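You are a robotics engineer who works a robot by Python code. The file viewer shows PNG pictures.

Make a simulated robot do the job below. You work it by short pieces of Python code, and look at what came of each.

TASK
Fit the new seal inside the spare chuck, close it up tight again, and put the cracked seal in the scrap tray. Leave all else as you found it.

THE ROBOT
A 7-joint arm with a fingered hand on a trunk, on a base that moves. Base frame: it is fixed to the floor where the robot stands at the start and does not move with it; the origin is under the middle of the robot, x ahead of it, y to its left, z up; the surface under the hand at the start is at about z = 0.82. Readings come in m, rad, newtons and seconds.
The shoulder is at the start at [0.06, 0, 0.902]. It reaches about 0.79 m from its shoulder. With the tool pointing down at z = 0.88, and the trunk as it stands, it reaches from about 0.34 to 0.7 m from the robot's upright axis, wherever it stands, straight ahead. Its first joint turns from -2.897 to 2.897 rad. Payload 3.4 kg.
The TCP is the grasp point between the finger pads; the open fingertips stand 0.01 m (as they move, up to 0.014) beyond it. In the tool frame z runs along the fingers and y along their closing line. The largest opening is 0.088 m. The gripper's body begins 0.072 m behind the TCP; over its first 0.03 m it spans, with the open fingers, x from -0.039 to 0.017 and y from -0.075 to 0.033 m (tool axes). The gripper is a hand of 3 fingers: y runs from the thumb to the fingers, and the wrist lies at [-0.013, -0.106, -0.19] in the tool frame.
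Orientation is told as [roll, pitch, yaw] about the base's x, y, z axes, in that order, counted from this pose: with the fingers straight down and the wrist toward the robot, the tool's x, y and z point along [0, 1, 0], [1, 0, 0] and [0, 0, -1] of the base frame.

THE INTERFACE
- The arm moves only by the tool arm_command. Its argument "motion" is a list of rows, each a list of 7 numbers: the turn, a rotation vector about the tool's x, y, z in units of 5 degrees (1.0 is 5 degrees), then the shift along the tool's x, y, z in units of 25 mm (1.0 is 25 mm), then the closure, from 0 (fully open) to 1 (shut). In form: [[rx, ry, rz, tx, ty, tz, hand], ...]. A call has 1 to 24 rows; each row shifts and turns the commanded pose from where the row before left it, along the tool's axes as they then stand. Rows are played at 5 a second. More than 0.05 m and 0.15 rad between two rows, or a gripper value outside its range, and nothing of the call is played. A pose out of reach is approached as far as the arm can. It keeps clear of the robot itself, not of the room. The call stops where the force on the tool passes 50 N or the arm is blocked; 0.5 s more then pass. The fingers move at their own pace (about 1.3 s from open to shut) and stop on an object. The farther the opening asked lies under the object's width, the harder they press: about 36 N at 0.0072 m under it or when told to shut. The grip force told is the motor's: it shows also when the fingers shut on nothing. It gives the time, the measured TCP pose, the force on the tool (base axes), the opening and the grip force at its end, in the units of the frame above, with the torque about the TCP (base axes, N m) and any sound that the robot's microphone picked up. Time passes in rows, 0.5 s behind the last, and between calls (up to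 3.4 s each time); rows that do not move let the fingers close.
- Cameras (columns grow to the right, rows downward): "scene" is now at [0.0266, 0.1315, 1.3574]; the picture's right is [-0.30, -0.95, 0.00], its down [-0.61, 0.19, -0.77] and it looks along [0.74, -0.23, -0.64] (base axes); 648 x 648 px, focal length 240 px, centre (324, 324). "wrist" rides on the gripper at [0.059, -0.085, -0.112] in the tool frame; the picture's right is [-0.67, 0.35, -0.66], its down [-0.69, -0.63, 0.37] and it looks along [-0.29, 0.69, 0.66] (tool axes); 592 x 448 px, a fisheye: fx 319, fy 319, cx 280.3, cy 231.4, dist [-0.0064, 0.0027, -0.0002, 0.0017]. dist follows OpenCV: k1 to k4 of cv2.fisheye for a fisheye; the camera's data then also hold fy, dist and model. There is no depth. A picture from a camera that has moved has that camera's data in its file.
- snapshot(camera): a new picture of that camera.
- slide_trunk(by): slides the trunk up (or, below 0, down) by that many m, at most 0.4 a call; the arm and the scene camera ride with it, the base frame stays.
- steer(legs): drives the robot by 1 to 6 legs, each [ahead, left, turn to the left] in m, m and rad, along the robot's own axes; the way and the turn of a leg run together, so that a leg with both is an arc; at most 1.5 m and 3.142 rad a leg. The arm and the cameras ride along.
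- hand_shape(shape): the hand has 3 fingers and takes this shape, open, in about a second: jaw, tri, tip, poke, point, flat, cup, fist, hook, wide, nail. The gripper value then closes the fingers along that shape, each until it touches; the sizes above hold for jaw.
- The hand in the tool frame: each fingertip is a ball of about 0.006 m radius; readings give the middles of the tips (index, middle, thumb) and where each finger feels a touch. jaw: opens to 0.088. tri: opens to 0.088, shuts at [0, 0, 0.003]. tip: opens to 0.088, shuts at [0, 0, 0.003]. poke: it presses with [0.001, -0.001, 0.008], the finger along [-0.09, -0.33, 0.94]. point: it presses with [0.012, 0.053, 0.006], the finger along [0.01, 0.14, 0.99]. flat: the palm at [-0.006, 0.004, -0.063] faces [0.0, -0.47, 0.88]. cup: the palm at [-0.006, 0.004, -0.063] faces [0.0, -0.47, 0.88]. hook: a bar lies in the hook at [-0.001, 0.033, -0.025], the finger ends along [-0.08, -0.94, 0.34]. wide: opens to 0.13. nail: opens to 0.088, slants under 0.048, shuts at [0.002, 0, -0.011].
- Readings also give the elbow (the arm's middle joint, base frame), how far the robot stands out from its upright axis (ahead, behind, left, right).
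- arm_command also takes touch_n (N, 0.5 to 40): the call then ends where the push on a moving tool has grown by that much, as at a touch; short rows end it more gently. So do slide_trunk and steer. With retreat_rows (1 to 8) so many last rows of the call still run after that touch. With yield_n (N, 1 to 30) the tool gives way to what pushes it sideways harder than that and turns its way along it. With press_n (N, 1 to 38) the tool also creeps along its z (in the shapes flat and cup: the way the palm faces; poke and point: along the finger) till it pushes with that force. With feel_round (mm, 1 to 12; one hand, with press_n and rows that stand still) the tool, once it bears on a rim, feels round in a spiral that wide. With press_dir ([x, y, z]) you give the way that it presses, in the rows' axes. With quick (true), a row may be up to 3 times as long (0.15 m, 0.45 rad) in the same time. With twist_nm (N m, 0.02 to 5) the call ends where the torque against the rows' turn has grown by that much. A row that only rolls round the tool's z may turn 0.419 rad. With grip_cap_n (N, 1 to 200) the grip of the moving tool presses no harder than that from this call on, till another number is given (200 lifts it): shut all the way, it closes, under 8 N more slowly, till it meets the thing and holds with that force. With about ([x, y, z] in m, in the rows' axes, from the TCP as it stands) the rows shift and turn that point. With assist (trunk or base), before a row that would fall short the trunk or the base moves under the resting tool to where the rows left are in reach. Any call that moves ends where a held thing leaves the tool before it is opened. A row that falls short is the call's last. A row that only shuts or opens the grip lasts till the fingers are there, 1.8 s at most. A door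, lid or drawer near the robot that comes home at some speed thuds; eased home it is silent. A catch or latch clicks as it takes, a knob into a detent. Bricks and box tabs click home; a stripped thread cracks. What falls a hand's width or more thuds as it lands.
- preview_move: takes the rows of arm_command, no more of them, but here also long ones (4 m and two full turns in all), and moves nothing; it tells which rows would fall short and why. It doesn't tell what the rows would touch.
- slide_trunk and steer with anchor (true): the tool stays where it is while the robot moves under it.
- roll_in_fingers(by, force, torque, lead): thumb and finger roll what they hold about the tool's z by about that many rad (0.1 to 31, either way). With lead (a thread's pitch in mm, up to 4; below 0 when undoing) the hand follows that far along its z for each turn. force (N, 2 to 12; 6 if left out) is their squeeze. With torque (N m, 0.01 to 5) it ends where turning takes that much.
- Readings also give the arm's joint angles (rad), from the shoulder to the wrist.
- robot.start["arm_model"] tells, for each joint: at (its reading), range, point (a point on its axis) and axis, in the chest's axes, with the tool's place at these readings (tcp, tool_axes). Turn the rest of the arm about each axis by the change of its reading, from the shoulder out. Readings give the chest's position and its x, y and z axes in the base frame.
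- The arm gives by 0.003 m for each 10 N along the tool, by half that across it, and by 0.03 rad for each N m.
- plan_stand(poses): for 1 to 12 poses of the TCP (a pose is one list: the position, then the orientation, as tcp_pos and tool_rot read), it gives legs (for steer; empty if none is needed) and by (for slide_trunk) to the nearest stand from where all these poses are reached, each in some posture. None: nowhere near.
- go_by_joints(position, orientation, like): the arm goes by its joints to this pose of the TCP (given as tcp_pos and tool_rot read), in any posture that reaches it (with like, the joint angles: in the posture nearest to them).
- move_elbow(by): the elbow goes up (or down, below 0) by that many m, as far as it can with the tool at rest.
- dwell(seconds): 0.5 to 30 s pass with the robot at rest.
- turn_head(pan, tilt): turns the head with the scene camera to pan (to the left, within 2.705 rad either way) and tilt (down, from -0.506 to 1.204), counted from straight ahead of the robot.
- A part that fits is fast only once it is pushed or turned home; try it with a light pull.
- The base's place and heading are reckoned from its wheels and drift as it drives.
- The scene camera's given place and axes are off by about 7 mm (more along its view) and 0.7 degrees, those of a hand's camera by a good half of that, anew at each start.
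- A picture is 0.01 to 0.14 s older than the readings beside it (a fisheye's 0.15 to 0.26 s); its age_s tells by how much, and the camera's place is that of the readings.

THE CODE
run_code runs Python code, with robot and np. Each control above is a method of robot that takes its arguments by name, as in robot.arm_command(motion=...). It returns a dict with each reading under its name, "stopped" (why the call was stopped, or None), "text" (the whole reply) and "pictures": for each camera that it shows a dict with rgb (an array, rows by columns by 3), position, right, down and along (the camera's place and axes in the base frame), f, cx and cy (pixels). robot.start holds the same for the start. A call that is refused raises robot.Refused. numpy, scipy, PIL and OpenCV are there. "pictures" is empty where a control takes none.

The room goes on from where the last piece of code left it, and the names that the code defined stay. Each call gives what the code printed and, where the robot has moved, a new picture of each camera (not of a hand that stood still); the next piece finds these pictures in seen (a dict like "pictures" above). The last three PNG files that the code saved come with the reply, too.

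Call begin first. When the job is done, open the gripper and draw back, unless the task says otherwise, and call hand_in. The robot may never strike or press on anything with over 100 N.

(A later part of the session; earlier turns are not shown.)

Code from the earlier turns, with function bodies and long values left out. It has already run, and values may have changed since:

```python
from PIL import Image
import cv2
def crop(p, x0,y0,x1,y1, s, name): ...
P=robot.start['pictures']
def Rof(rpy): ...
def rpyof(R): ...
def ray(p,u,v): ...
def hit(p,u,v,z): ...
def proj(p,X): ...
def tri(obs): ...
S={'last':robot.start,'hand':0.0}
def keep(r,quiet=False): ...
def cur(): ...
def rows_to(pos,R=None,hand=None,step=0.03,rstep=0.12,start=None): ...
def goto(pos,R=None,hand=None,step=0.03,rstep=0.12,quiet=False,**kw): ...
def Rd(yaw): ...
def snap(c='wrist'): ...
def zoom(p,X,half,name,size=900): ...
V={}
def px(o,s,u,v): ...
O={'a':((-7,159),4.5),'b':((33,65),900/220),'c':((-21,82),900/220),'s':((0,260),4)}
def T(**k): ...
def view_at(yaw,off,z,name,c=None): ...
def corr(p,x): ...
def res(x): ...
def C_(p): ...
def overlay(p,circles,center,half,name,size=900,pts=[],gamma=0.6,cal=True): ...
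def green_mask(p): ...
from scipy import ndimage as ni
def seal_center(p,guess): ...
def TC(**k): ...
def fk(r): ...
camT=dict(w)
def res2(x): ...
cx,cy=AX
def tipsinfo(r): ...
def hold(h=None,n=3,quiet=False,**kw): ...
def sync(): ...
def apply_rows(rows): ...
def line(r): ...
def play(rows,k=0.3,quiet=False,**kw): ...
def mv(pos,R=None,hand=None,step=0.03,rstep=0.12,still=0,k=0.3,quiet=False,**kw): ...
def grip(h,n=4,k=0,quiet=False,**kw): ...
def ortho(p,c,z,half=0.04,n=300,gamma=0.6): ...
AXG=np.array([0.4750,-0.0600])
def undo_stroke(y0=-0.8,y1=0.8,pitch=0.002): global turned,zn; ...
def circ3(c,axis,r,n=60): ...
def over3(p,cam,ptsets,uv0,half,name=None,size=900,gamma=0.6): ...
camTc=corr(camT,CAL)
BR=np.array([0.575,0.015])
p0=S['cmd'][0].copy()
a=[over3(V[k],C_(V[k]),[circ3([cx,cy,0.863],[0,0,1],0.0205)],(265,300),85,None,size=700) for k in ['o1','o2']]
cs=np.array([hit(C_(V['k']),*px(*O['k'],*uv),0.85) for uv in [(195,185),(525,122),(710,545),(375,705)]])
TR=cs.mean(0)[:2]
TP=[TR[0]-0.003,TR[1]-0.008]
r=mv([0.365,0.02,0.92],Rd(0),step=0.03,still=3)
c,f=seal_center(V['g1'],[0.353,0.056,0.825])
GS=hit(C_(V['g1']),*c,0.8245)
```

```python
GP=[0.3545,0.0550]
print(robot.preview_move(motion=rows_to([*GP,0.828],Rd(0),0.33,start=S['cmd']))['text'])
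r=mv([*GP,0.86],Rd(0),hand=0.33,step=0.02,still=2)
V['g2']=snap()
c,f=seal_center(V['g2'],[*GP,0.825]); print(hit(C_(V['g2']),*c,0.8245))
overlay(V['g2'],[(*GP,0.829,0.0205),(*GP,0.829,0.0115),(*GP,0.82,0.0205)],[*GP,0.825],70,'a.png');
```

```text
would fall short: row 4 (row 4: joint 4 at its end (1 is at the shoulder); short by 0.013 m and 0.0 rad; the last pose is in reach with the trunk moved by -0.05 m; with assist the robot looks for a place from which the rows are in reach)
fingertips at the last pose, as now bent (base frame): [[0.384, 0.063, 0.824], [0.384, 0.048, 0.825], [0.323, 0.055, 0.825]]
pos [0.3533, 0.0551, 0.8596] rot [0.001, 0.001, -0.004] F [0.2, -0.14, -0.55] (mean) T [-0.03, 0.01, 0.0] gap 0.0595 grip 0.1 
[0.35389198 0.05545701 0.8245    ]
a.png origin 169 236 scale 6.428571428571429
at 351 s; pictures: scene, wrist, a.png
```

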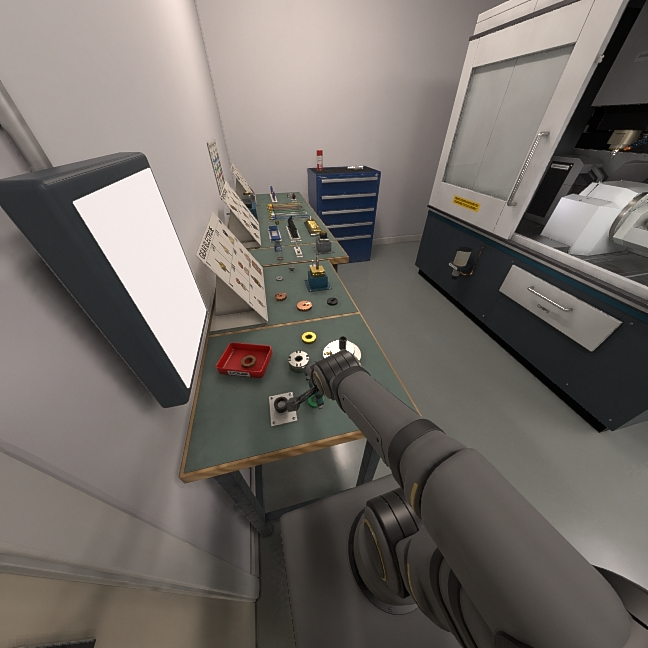

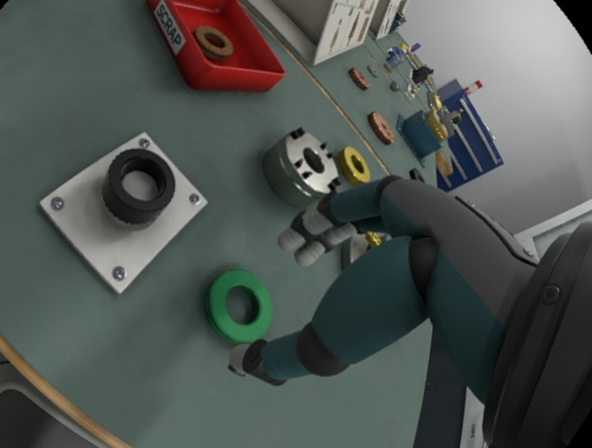

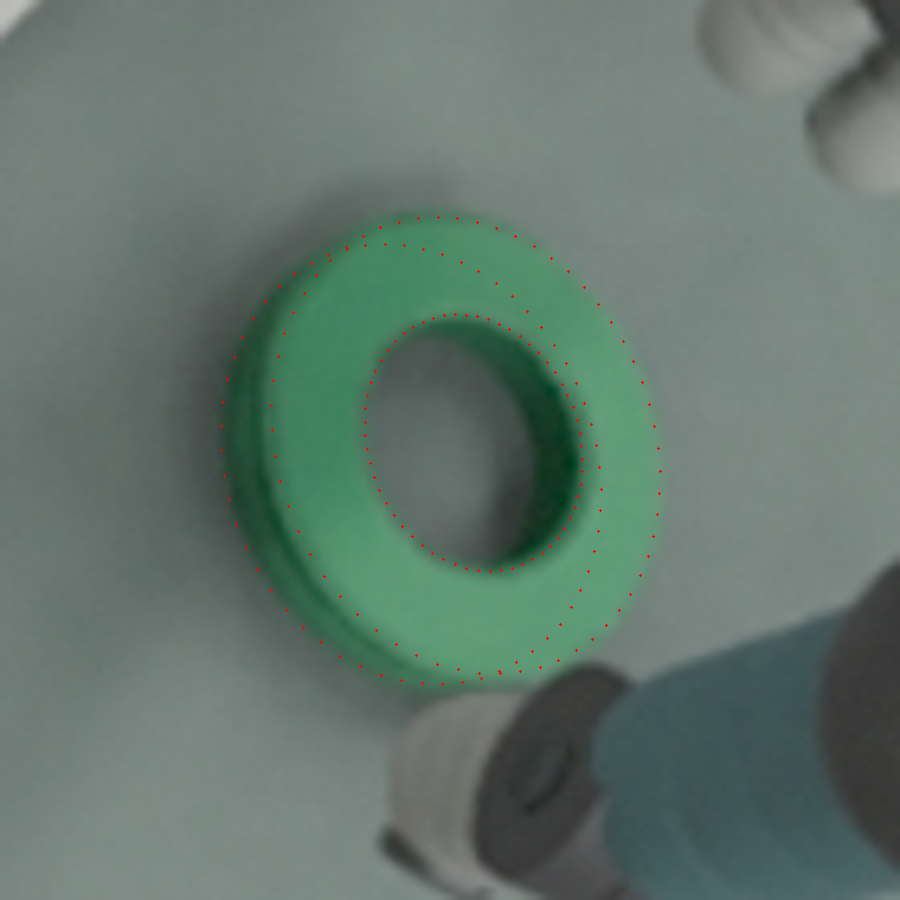

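```python
GP=[0.3542,0.0552]
for yw in (-0.5,-0.7,0.7):
    rows=rows_to([*GP,0.86],Rd(yw),0.33,start=S['cmd'])+[[0,0,0,0,0,1.4,0.33]]
    print(yw,robot.preview_move(motion=rows)['text'][:200])
```

```text
-0.5 every row is in reach
fingertips at the last pose, as now bent (base frame): [[0.388, 0.044, 0.821], [0.383, 0.031, 0.822], [0.323, 0.072, 0.822]]
-0.7 every row is in reach
fingertips at the last pose, as now bent (base frame): [[0.386, 0.038, 0.821], [0.377, 0.026, 0.822], [0.327, 0.078, 0.822]]
0.7 every row is in reach
fingertips at the last pose, as now bent (base frame): [[0.377, 0.083, 0.821], [0.386, 0.073, 0.822], [0.327, 0.032, 0.822]]
at 351 s; pictures: scene, wrist
```

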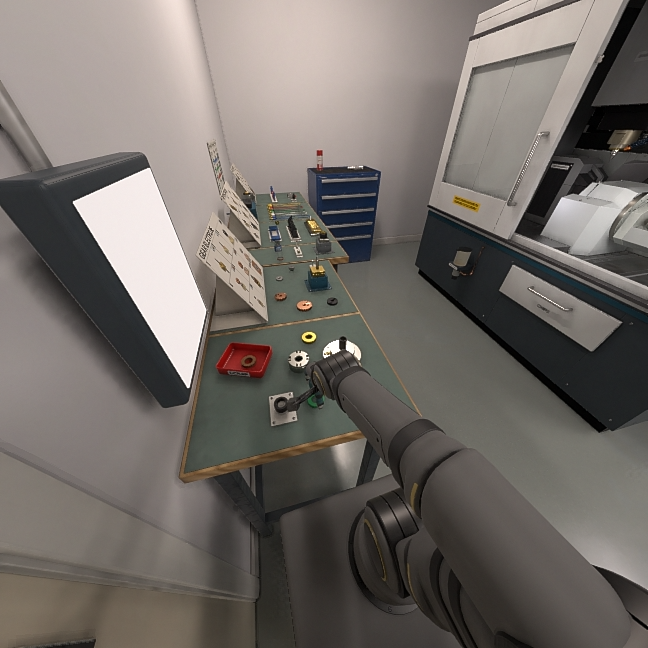

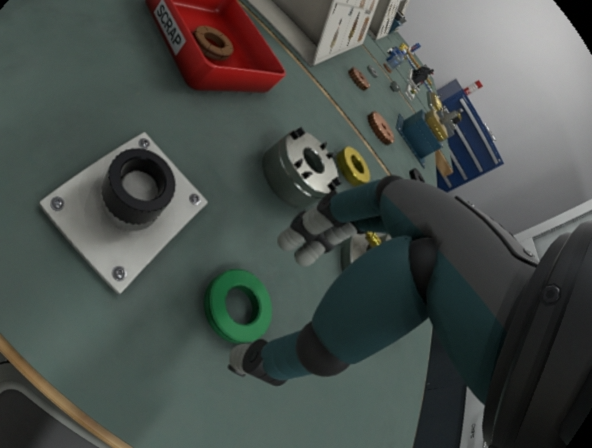

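```python
r=mv([*GP,0.86],Rd(-0.5),hand=0.36,quiet=True)
r=mv([*GP,0.842],Rd(-0.5),step=0.01,still=1)
r=mv([*GP,0.825],Rd(-0.5),step=0.002,touch_n=2);print(r.get('touch'),r['joint angles'])
r=grip(1.0,10,grip_cap_n=8);tipsinfo(r);print(r.get('touch'))
p0=S['cmd'][0].copy()
r=mv(p0+[0,0,0.03],Rd(-0.5),step=0.006,still=3,k=0);tipsinfo(r)
V['g3']=snap()
nc=np.array([0,0,0.0005])
over3(V['g3'],camTc,[np.r_[circ3(nc,[0,0,1],0.0205),circ3(nc,[0,0,1],0.0115)],np.r_[circ3(nc+[0,0,0.009],[0,0,1],0.0205),circ3(nc+[0,0,0.009],[0,0,1],0.0115)]],(270,295),55,'a.png');
```

```text
pos [0.3543, 0.0553, 0.8426] rot [0.001, 0.0, -0.502] F [0.0, 0.1, 0.8]  T [0.03, -0.02, 0.0] gap 0.0564 grip 0.1 
pos [0.3535, 0.0549, 0.8303] rot [0.001, -0.001, -0.502] F [0.3, -0.6, 2.5]  T [-0.04, -0.03, 0.01] gap 0.0567 grip 0.0 STOP stopped in row 9: the force on the tool changed by as much as was asked; the commanded pose now lies on the row's line, as far along as the tool got
[None, [-0.0095, 0.0344, 0.0096], None] [0.435, -0.541, 0.752, 2.508, -0.178, 0.59, 0.955]
pos [0.3536, 0.0544, 0.8301] rot [0.003, 0.0, -0.501] F [0.16, -0.14, 0.7] (mean) T [0.03, -0.01, 0.0] gap 0.0352 grip 8.0 
tips tool [[0.0083, 0.0229, 0.003], [-0.0069, 0.0235, 0.0028], [-0.0001, -0.0246, 0.0028]] base [[0.3777, 0.0507, 0.8271], [0.3709, 0.0371, 0.8273], [0.332, 0.0661, 0.8273]]
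[[0.0065, 0.0192, 0.004], [-0.006, 0.0189, 0.0026], [-0.0006, -0.0212, 0.0027]]
pos [0.3547, 0.0554, 0.8603] rot [0.001, 0.0, -0.501] F [-0.07, 0.2, 0.1] (mean) T [-0.02, 0.02, 0.01] gap 0.0348 grip 7.9 
tips tool [[0.0079, 0.023, 0.0037], [-0.0069, 0.0226, 0.0045], [-0.0001, -0.0246, 0.0028]] base [[0.3787, 0.0513, 0.8566], [0.3712, 0.0385, 0.8558], [0.3331, 0.0671, 0.8575]]
a.png origin 215 240 scale 8.181818181818182
at 361 s; pictures: scene, wrist, a.png
```

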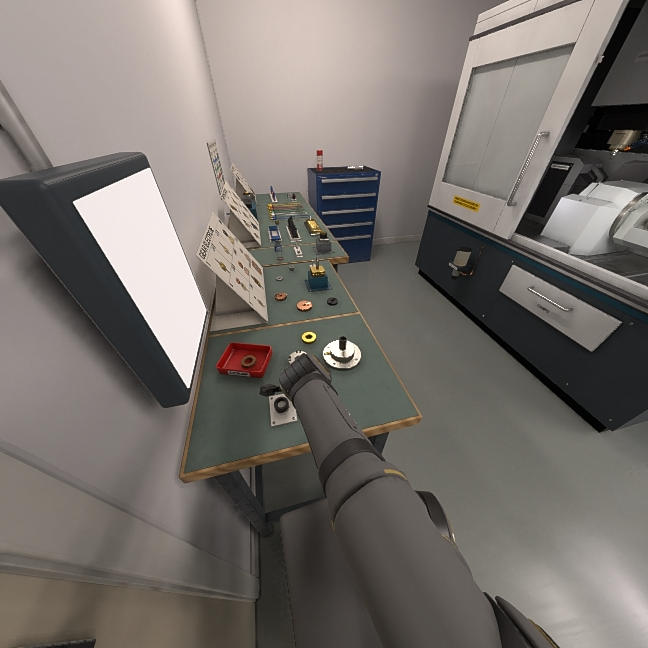

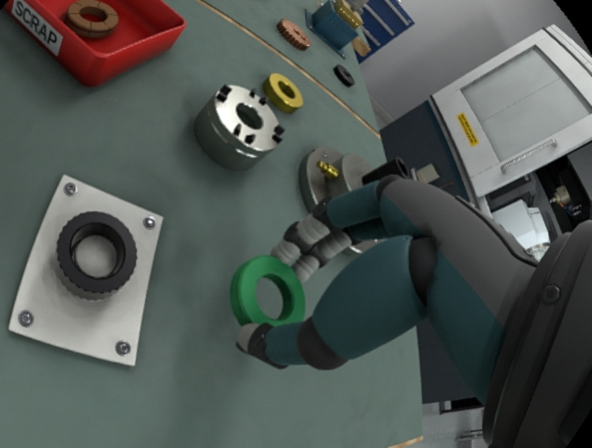

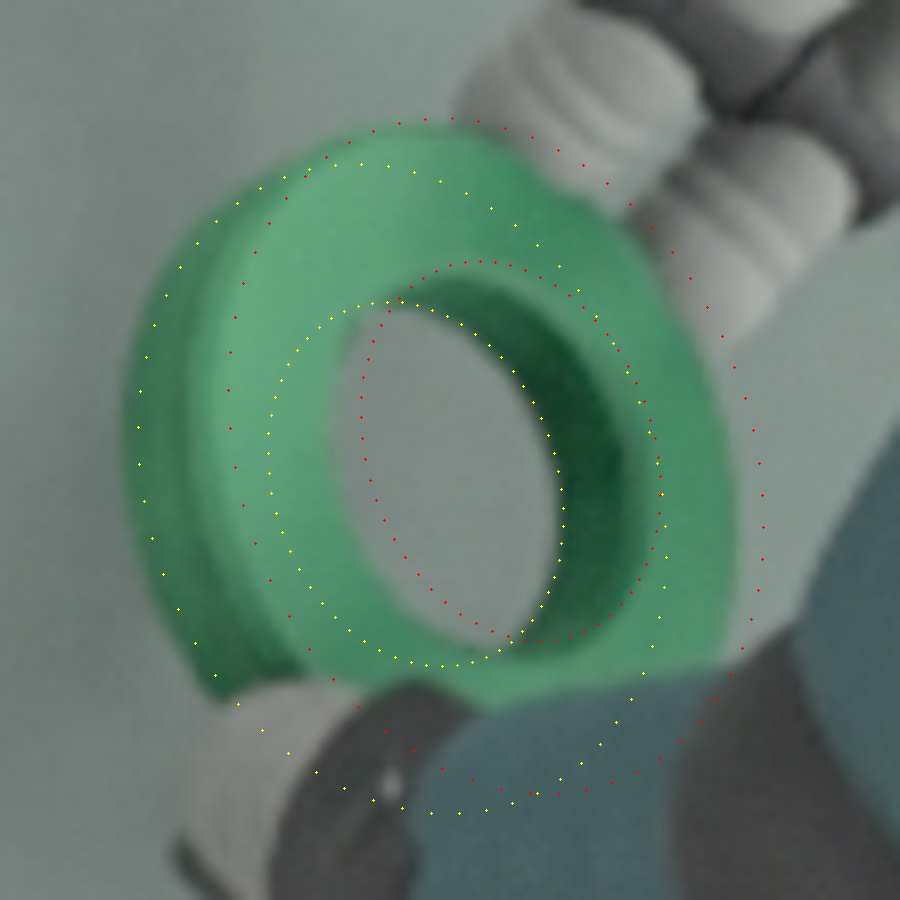

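```python
SCR={'A':[0.4444,-0.0246,0.8328],'B':[0.4401,-0.0906,0.8326],'C':[0.5061,-0.0948,0.8325],'D':[0.5107,-0.0284,0.8328]}
def ring_find(p,uv,rad):
    g=cv2.cvtColor(p['rgb'].astype(np.uint8),cv2.COLOR_RGB2GRAY).astype(float); g=np.log(g+10)
    t=np.linspace(0,2*np.pi,24,endpoint=False);best=None
    for du in np.arange(-6,6.1,0.25):
        for dv in np.arange(-6,6.1,0.25):
            a=ni.map_coordinates(g,[uv[1]+dv+rad*0.7*np.sin(t),uv[0]+du+rad*0.7*np.cos(t)],order=1)
            b=ni.map_coordinates(g,[uv[1]+dv+rad*1.5*np.sin(t),uv[0]+du+rad*1.5*np.cos(t)],order=1)
            sc=np.median(b-a)+np.mean(np.clip(b-a,-0.3,0.3))
            if best is None or sc>best[0]: best=(sc,uv[0]+du,uv[1]+dv)
    return np.array(best[1:]),best[0]
def cam_err(p,keys='ABD'):
    q=C_(p);out=[]
    for k in keys:
        uv=proj(q,SCR[k])[0]; rad=0.0033*319/np.linalg.norm(q['position']-SCR[k])
        f,sc=ring_find(p,uv,rad); e=np.array(SCR[k])-hit(q,*f,SCR[k][2]); out.append(e[:2]); print(k,np.round(f-uv,1),round(sc,2),np.round(e[:2]*1000,1))
    return np.median(out,0)
for k in ['o1','o2','o3','b1','b3','s1','s3']:
    e=cam_err(V[k]); 
    q=V[k]; M=np.array([q['right'],q['down'],q['along']]).T; MT=np.array([camT['right'],camT['down'],camT['along']]).T; R=M@MT.T
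    tc=q['position']-R@np.array([0.059,-0.085,-0.112]); print(k,'tcp by picture',np.round(tc[:2]+e,4))
r=mv([0.39,0.02,0.92],Rd(-0.3),step=0.02,quiet=True)
r=mv([0.4757,-0.0604,0.92],Rd(0),step=0.02,quiet=True)
r=mv([0.4757,-0.0604,0.906],Rd(0),step=0.005,still=3)
def tcp_pic(q,keys='ABD'):
    e=cam_err(q,keys);M=np.array([q['right'],q['down'],q['along']]).T; R=M@MT.T
    tc=q['position']-R@np.array([0.059,-0.085,-0.112]); print('tcp by picture',np.round(tc[:2]+e,4)); return tc[:2]+e
V['g4']=snap();tcp_pic(V['g4'])
overlay(V['g4'],[(cx,cy,0.892,0.0105),(cx,cy,0.854,0.0105),(cx,cy,0.854,0.036)],[cx,cy,0.88],90,'a.png');
```

```text
A [-2.5 -2.2] 0.49 [-0.1 -1.6]
B [1.2 1. ] 0.36 [0.1 1. ]
D [-0.8 -0.8] 0.92 [-0.  -0.6]
o1 tcp by picture [ 0.474  -0.0603]
A [ 5.2 -6. ] 0.35 [-4.4  0.4]
B [3.5 1.5] 0.4 [-0.4  2.5]
D [ 3. -1.] 1.02 [-2.2  1.2]
o2 tcp by picture [ 0.4727 -0.0597]
A [ 5.5 -5.5] 0.25 [-5.2  0.8]
B [ 2.  -0.2] 0.41 [-0.9  1.2]
D [ 1.8 -1.2] 1.06 [-1.8  0.5]
o3 tcp by picture [ 0.4751 -0.059 ]
A [ 5. -6.] 0.23 [-4.3  0.4]
B [1.  0.8] 0.41 [0.1 0.8]
D [ 0.  -0.8] 1.0 [-0.4 -0.3]
b1 tcp by picture [ 0.4745 -0.0586]
A [-4.   5.5] 0.21 [ 4.5 -0. ]
B [2.8 1.2] 0.47 [-0.3  2.2]
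D [2.2 0. ] 1.06 [-1.3  1.3]
b3 tcp by picture [ 0.4742 -0.0596]
A [-2.5 -6. ] 0.28 [-1.7 -2.8]
B [-0.2  1.2] 0.34 [0.7 0.2]
D [-1.8  0. ] 0.97 [ 0.9 -0.9]
s1 tcp by picture [ 0.4757 -0.0592]
A [ 2.5 -4.8] 0.33 [-3.8 -0.5]
B [0. 1.] 0.33 [0.6 0.4]
D [-0.2  0.2] 0.99 [ 0.3 -0. ]
s3 tcp by picture [ 0.4747 -0.0609]
pos [0.4759, -0.0605, 0.9045] rot [0.0, 0.006, 0.002] F [-0.34, 0.17, -0.58] (mean) T [-0.02, -0.04, 0.0] gap 0.0347 grip 7.7 
A [-5.8  0.2] 0.24 [ 2.4 -2.7]
B [2. 1.] 0.54 [-0.2  1.6]
D [1.5 0.8] 1.04 [-0.4  1.2]
tcp by picture [ 0.4764 -0.0586]
a.png origin 156 216 scale 5.0
at 365 s; pictures: scene, wrist, a.png
```

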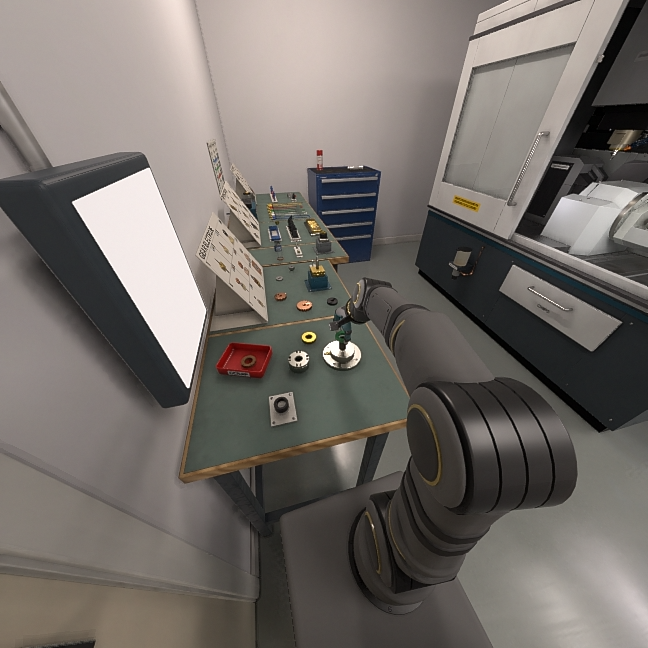

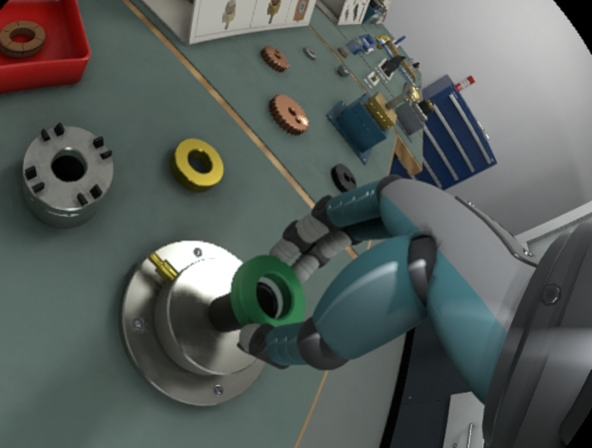

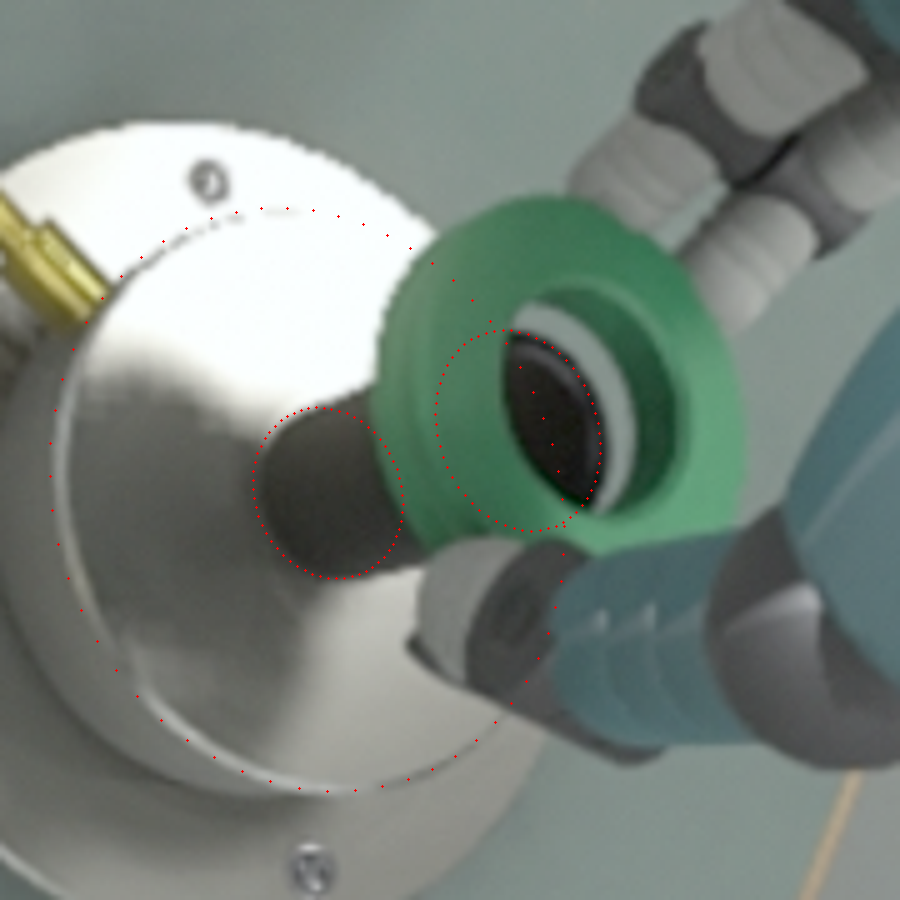

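```python
r=mv([0.4755,-0.0604,0.893],Rd(0),step=0.001,touch_n=2.0,k=0)
r=grip(1.0,3);tipsinfo(r)
V['g5']=snap()
overlay(V['g5'],[(cx,cy,0.892,0.0105)],[cx,cy,0.885],70,'a.png');
```

```text
pos [0.4762, -0.0599, 0.8938] rot [0.0, 0.006, 0.002] F [1.3, -1.2, 1.0]  T [-0.02, -0.01, -0.01] gap 0.0354 grip 8.3 STOP stopped in row 13: the force on the tool changed by as much as was asked; the commanded pose now lies on the row's line, as far along as the tool got
pos [0.4761, -0.06, 0.8939] rot [0.0, 0.006, 0.002] F [1.03, -1.42, 0.57] (mean) T [-0.01, -0.03, -0.02] gap 0.035 grip 7.5 
tips tool [[0.0079, 0.0235, 0.003], [-0.007, 0.0231, 0.0025], [0.0002, -0.0252, 0.0014]] base [[0.4996, -0.0521, 0.8908], [0.4992, -0.067, 0.8913], [0.4509, -0.0599, 0.8927]]
a.png origin 196 231 scale 6.428571428571429
at 370 s; pictures: scene, wrist, a.png
```

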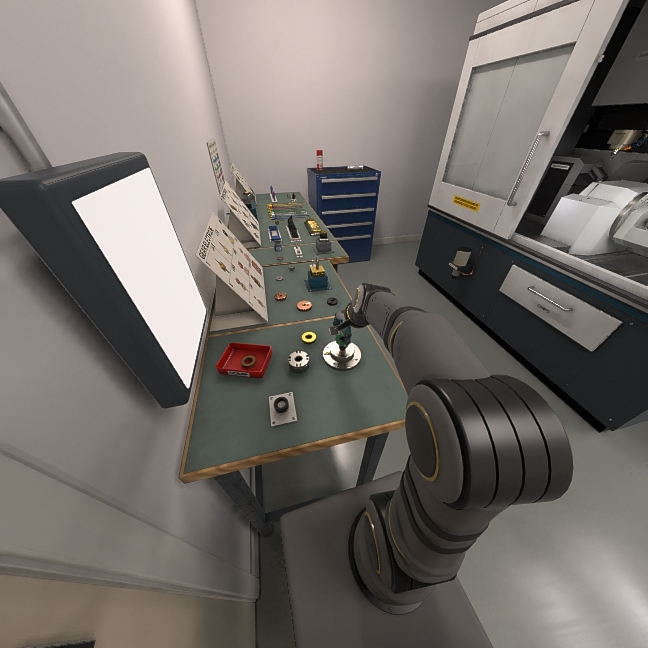

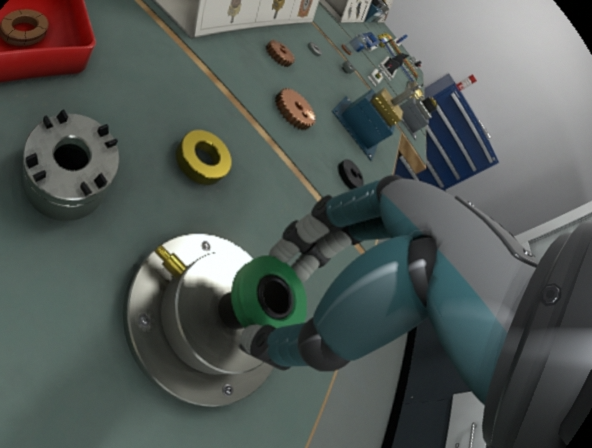

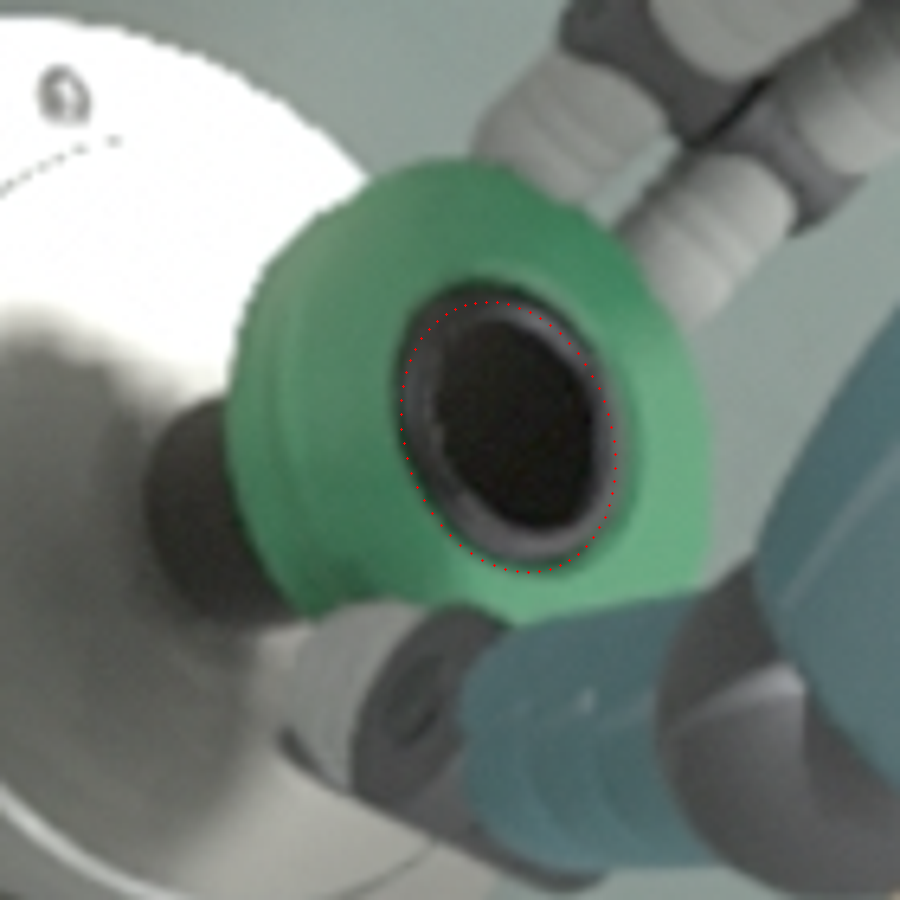

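```python
p0=S['cmd'][0].copy(); q=p0+[0.0004,-0.0007,0]
r=mv([q[0],q[1],0.872],Rd(0),step=0.003,touch_n=4,k=0,still=2)
r=mv([q[0],q[1],0.859],Rd(0),step=0.0015,touch_n=3.5,k=0)
r=grip(1.0,3);tipsinfo(r)
V['g6']=snap()
overlay(V['g6'],[(cx,cy,0.854,0.0205)],[cx,cy,0.865],80,'a.png');
```

```text
pos [0.477, -0.0604, 0.8718] rot [0.001, -0.005, 0.003] F [-0.68, -1.08, 0.91] (mean) T [-0.03, 0.0, 0.03] gap 0.0349 grip 8.1 
pos [0.4778, -0.0611, 0.8651] rot [0.001, -0.003, 0.003] F [-2.6, -0.1, -1.6]  T [0.01, 0.01, 0.03] gap 0.0349 grip 8.1 STOP stopped in row 8: the force on the tool changed by as much as was asked; the commanded pose now lies on the row's line, as far along as the tool got
pos [0.4782, -0.0612, 0.8651] rot [0.001, -0.005, 0.003] F [-3.18, 0.2, -0.45] (mean) T [0.01, 0.02, -0.01] gap 0.0349 grip 8.1 
tips tool [[0.0073, 0.022, 0.0034], [-0.008, 0.0225, 0.003], [0.0011, -0.0268, 0.0019]] base [[0.5002, -0.0538, 0.8618], [0.5007, -0.0691, 0.8622], [0.4514, -0.0602, 0.8631]]
a.png origin 192 216 scale 5.625
at 375 s; pictures: scene, wrist, a.png
```

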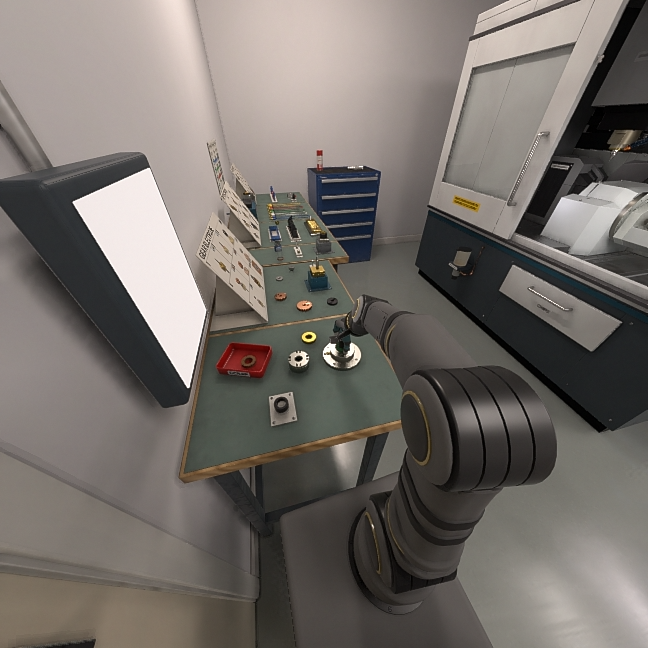

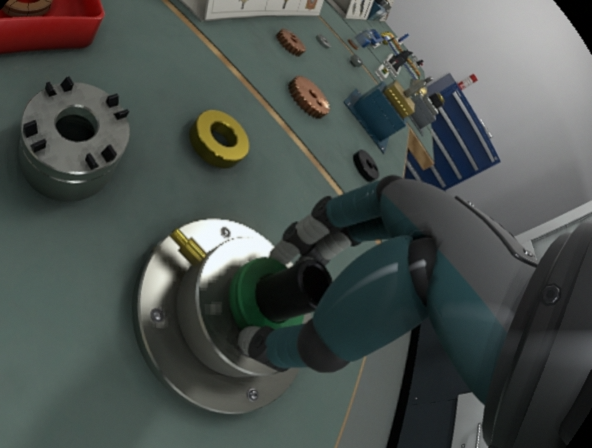

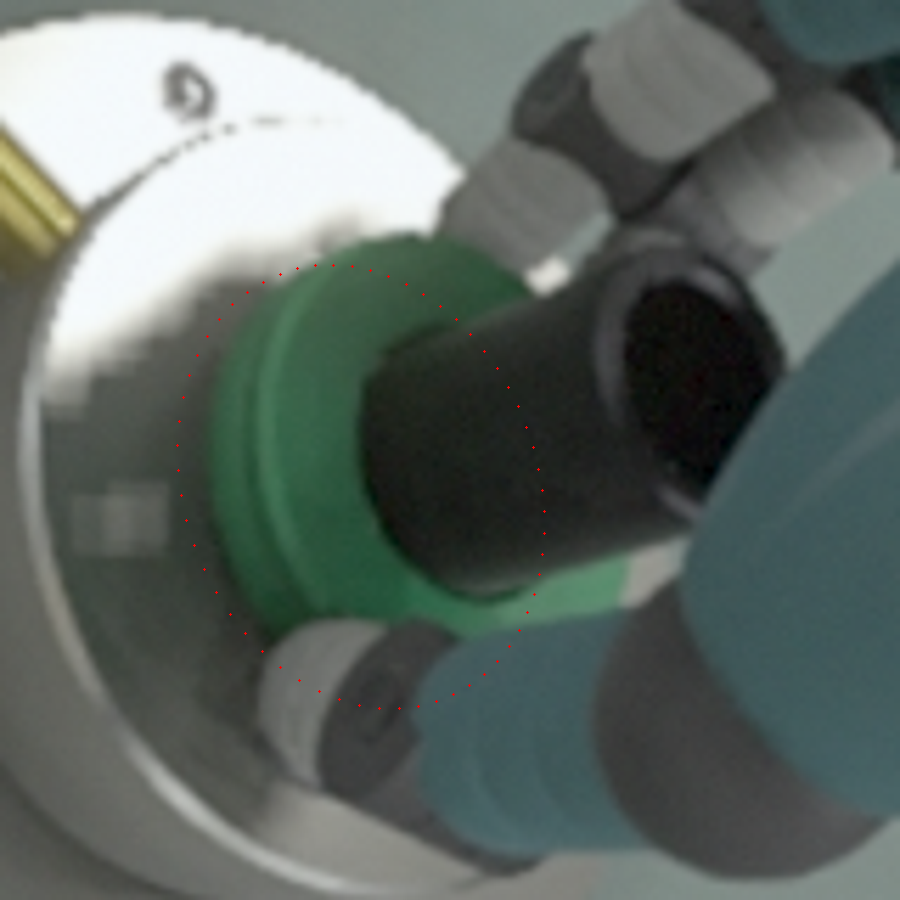

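```python
r=mv([0.4760,-0.0610,0.865],Rd(0),step=0.003,k=0,still=3)
r=mv([0.4760,-0.0610,0.860],Rd(0),step=0.001,touch_n=3,k=0)
r=grip(1.0,3);tipsinfo(r)
grip(0.4,5,quiet=True)
r=mv([0.4755,-0.0605,0.93],Rd(0),step=0.012,quiet=True)
r=mv([0.47,-0.15,0.94],Rd(0),quiet=True)
r=mv([0.47,-0.15,0.905],Rof([0,-0.55,0]),still=3);V['t4']=snap()
circ=[(cx,cy,0.8535,0.036),(cx,cy,0.8535,0.0205),(cx,cy,0.8625,0.0205),(cx,cy,0.892,0.0105)]
a=[overlay(V[k],circ,[cx,cy,0.862],55,None,size=700) for k in ['t3','t4']]
Image.fromarray(np.concatenate(a,1)).save('a.png')
```

```text
pos [0.4773, -0.0614, 0.8649] rot [0.001, -0.005, 0.003] F [-0.24, 0.91, -0.35] (mean) T [-0.01, -0.01, -0.01] gap 0.035 grip 8.1 
pos [0.4761, -0.0613, 0.8645] rot [0.001, -0.003, 0.003] F [-0.7, 0.6, 0.6]  T [0.01, 0.0, 0.01] gap 0.0359 grip 7.8 STOP stopped in row 6: the force on the tool changed by as much as was asked; the commanded pose now lies on the row's line, as far along as the tool got
pos [0.4765, -0.0611, 0.8645] rot [0.001, -0.003, 0.003] F [0.63, 0.4, 1.67] (mean) T [0.04, 0.06, 0.02] gap 0.0337 grip 8.2 
tips tool [[0.0081, 0.023, 0.0041], [-0.008, 0.0231, 0.0028], [-0.0003, -0.0254, 0.003]] base [[0.4995, -0.0529, 0.8605], [0.4996, -0.069, 0.8618], [0.4511, -0.0615, 0.8614]]
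pos [0.4693, -0.1506, 0.9062] rot [0.0, -0.548, -0.003] F [-0.1, 0.03, 0.18] (mean) T [0.02, 0.02, 0.04] gap 0.0539 grip 0.0
at 385 s; pictures: scene, wrist, a.png
```

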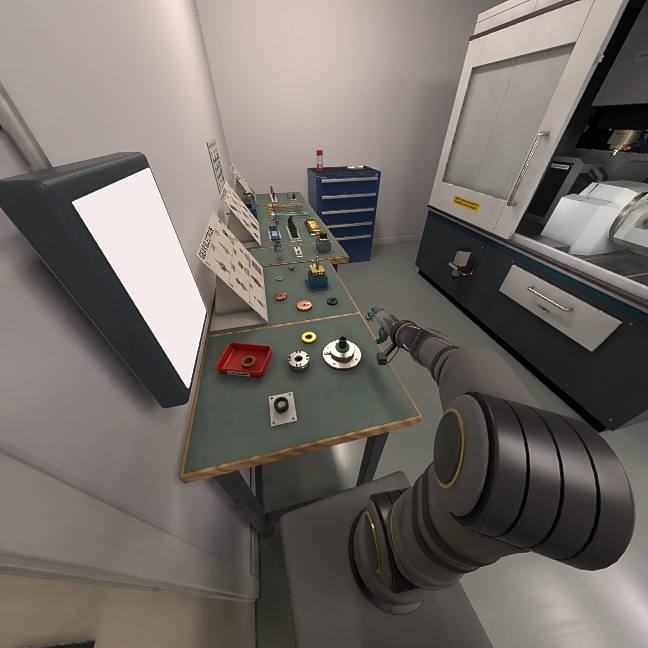

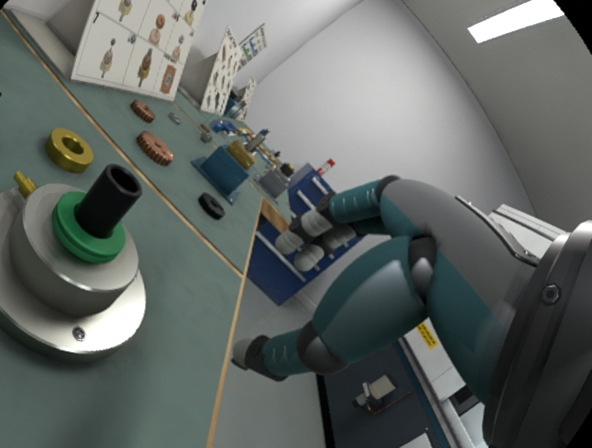

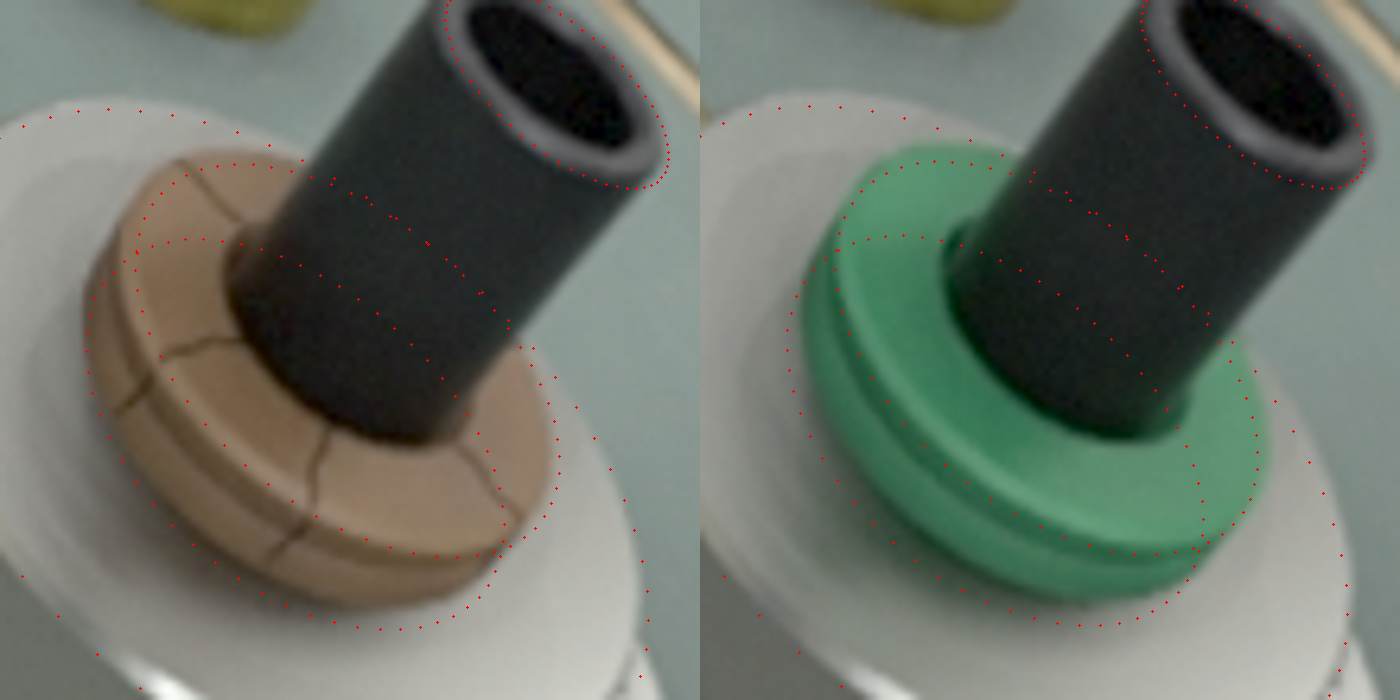

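```python
r=mv([0.48,-0.15,0.945],Rd(0),hand=0.27,quiet=True)
r=mv([*BR,0.93],Rd(0),quiet=True)
r=mv([*BR,0.865],Rd(0),step=0.02,still=3)
V['b6']=snap()
overlay(V['b6'],[(*BR,0.832,0.0225),(*BR,0.832,0.0115),(*BR,0.82,0.0225)],[*BR,0.826],70,'a.png');
```

```text
pos [0.5727, 0.0153, 0.8648] rot [-0.002, 0.002, 0.001] F [0.44, -0.18, -0.5] (mean) T [0.06, 0.0, -0.01] gap 0.066 grip 0.1 
a.png origin 164 239 scale 6.428571428571429
at 390 s; pictures: scene, wrist, a.png
```

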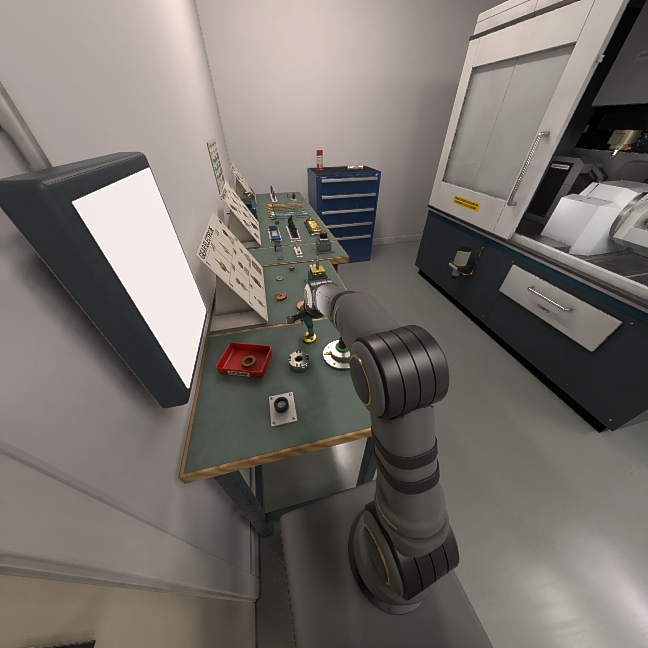

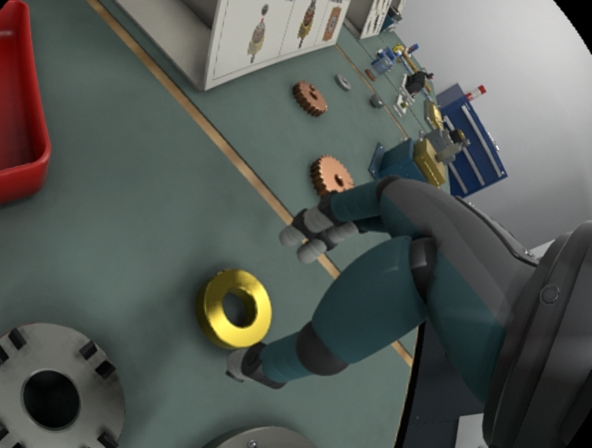

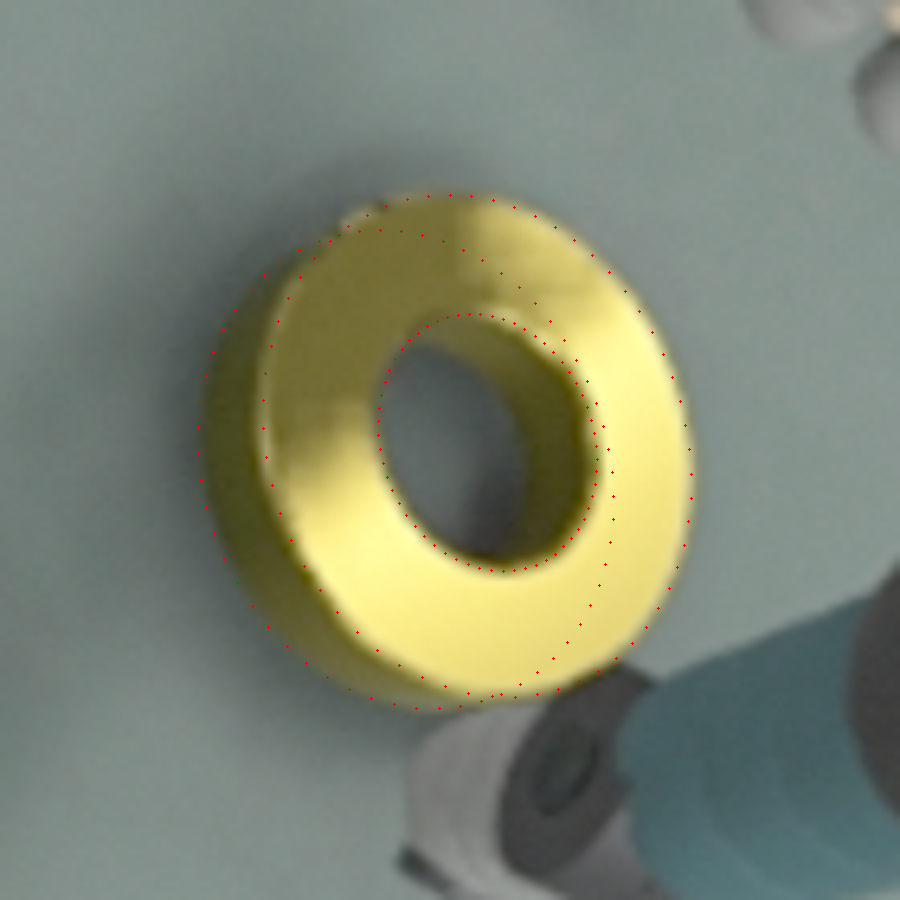

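```python
r=mv([0.5753,0.0151,0.842],Rd(0),step=0.012,still=1,k=0.5)
r=mv([0.5753,0.0151,0.826],Rd(0),step=0.002,touch_n=2);print(r.get('touch'))
p0=S['cmd'][0].copy()
r=mv(p0+[0,0,0.0005],Rd(0),k=0,quiet=True)
r=grip(1.0,10,grip_cap_n=10);tipsinfo(r);print(r.get('touch'))
r=mv([*BR,0.92],Rd(0),step=0.012,quiet=True)
r=mv([0.4757,-0.0606,0.92],Rd(0),step=0.02,still=2,k=0.5)
r=mv([0.4757,-0.0606,0.906],Rd(0),step=0.005,still=3,k=0.5);tipsinfo(r)
V['b7']=snap();tcp_pic(V['b7'],'BD')
a=[over3(V[k],C_(V[k]),[circ3([cx,cy,0.892],[0,0,1],0.0105)],(265,300),60,None,size=700) for k in ['b3','b7']]
Image.fromarray(np.concatenate(a,1)).save('a.png')
```

```text
pos [0.5759, 0.0142, 0.8431] rot [-0.002, 0.003, 0.001] F [0.3, 0.1, -0.6]  T [-0.03, 0.0, -0.01] gap 0.066 grip 0.1 
pos [0.5762, 0.0144, 0.8304] rot [-0.002, 0.0, -0.001] F [0.1, 0.4, 1.1]  T [0.0, -0.04, -0.02] gap 0.0659 grip 0.1 STOP stopped in row 9: the force on the tool changed by as much as was asked; the commanded pose now lies on the row's line, as far along as the tool got
[None, [-0.0091, 0.039, 0.0096], None]
pos [0.576, 0.0133, 0.8308] rot [0.003, 0.002, 0.003] F [-0.01, 0.15, -0.03] (mean) T [-0.01, 0.0, 0.04] gap 0.0379 grip 10.1 
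tips tool [[0.0071, 0.0242, 0.0032], [-0.0083, 0.0242, 0.0024], [0.0004, -0.0275, 0.0029]] base [[0.6002, 0.0205, 0.8276], [0.6002, 0.0051, 0.8283], [0.5485, 0.0136, 0.828]]
[[0.0057, 0.0201, 0.0029], [-0.007, 0.0196, 0.0027], [0.0001, -0.0248, 0.0032]]
pos [0.4773, -0.0612, 0.9211] rot [0.003, 0.0, 0.003] F [-0.46, -0.26, -1.43] (mean) T [0.06, -0.04, 0.0] gap 0.0377 grip 10.4 
pos [0.4748, -0.0598, 0.9048] rot [-0.005, 0.002, -0.002] F [-0.38, -0.42, -1.05] (mean) T [-0.01, 0.02, 0.0] gap 0.0375 grip 10.3 
tips tool [[0.0067, 0.0239, 0.0038], [-0.0087, 0.0239, 0.0029], [0.0001, -0.0269, 0.0015]] base [[0.4987, -0.0532, 0.9009], [0.4987, -0.0686, 0.9019], [0.4479, -0.0597, 0.9034]]
B [2.2 2.2] 0.5 [0.5 2.2]
D [1.8 0.8] 1.04 [-0.5  1.3]
tcp by picture [ 0.4747 -0.0585]
at 403 s; pictures: scene, wrist, a.png
```

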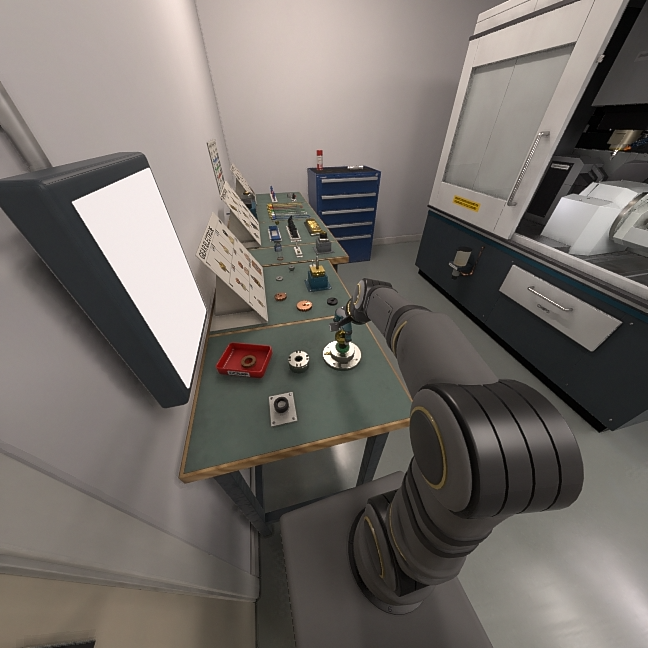

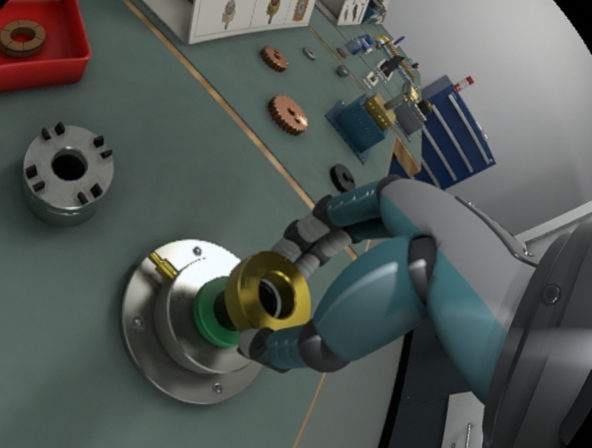

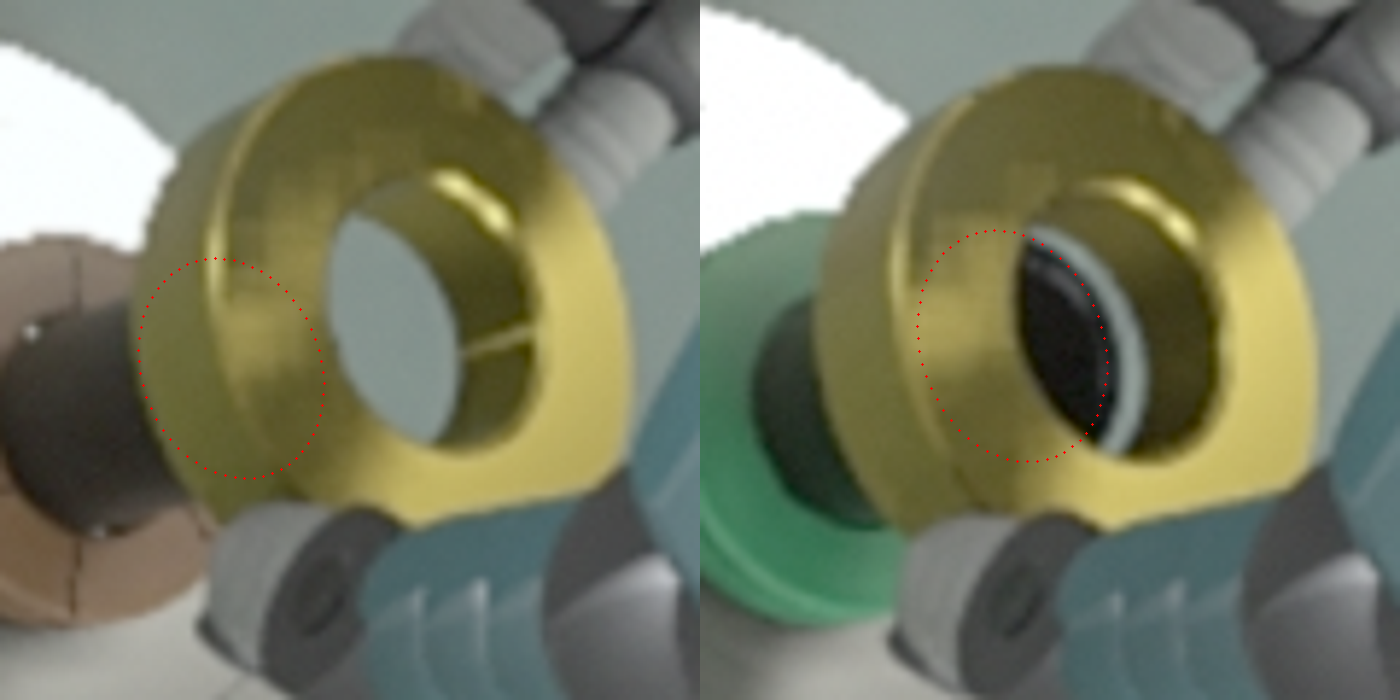

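```python
r=play([[0,0,0,-0.0006/0.025,0.0020/0.025,0,1.0]]+[[0]*6+[1.0]]*3,k=0)
V['b8']=snap()
p0=S['cmd'][0].copy();print(p0)
r=mv([p0[0],p0[1],0.893],Rd(0),step=0.001,touch_n=2.5,k=0)
r=grip(1.0,3);tipsinfo(r)
V['b9']=snap()
a=[over3(V[k],C_(V[k]),[circ3([cx,cy,0.892],[0,0,1],0.0105)],(265,300),60,None,size=700) for k in ['b8','b9']]
Image.fromarray(np.concatenate(a,1)).save('a.png')
```

```text
pos [0.4776, -0.0601, 0.9066] rot [-0.005, 0.002, -0.002] F [0.05, -0.16, -1.01] (mean) T [0.0, -0.02, 0.02] gap 0.0375 grip 9.9 
[ 0.4772494 -0.060802   0.9053995]
pos [0.4757, -0.0617, 0.8921] rot [-0.005, 0.002, -0.002] F [1.5, 1.5, 0.1]  T [-0.01, -0.01, -0.02] gap 0.0373 grip 10.3 
pos [0.4757, -0.0617, 0.892] rot [-0.005, 0.002, -0.002] F [1.09, 0.35, -0.82] (mean) T [-0.03, -0.08, 0.01] gap 0.0373 grip 10.1 
tips tool [[0.0067, 0.0239, 0.0038], [-0.0072, 0.0235, 0.0027], [0.0001, -0.0269, 0.0015]] base [[0.4996, -0.0551, 0.8881], [0.4992, -0.069, 0.8893], [0.4488, -0.0616, 0.8906]]
at 408 s; pictures: scene, wrist, a.png
```

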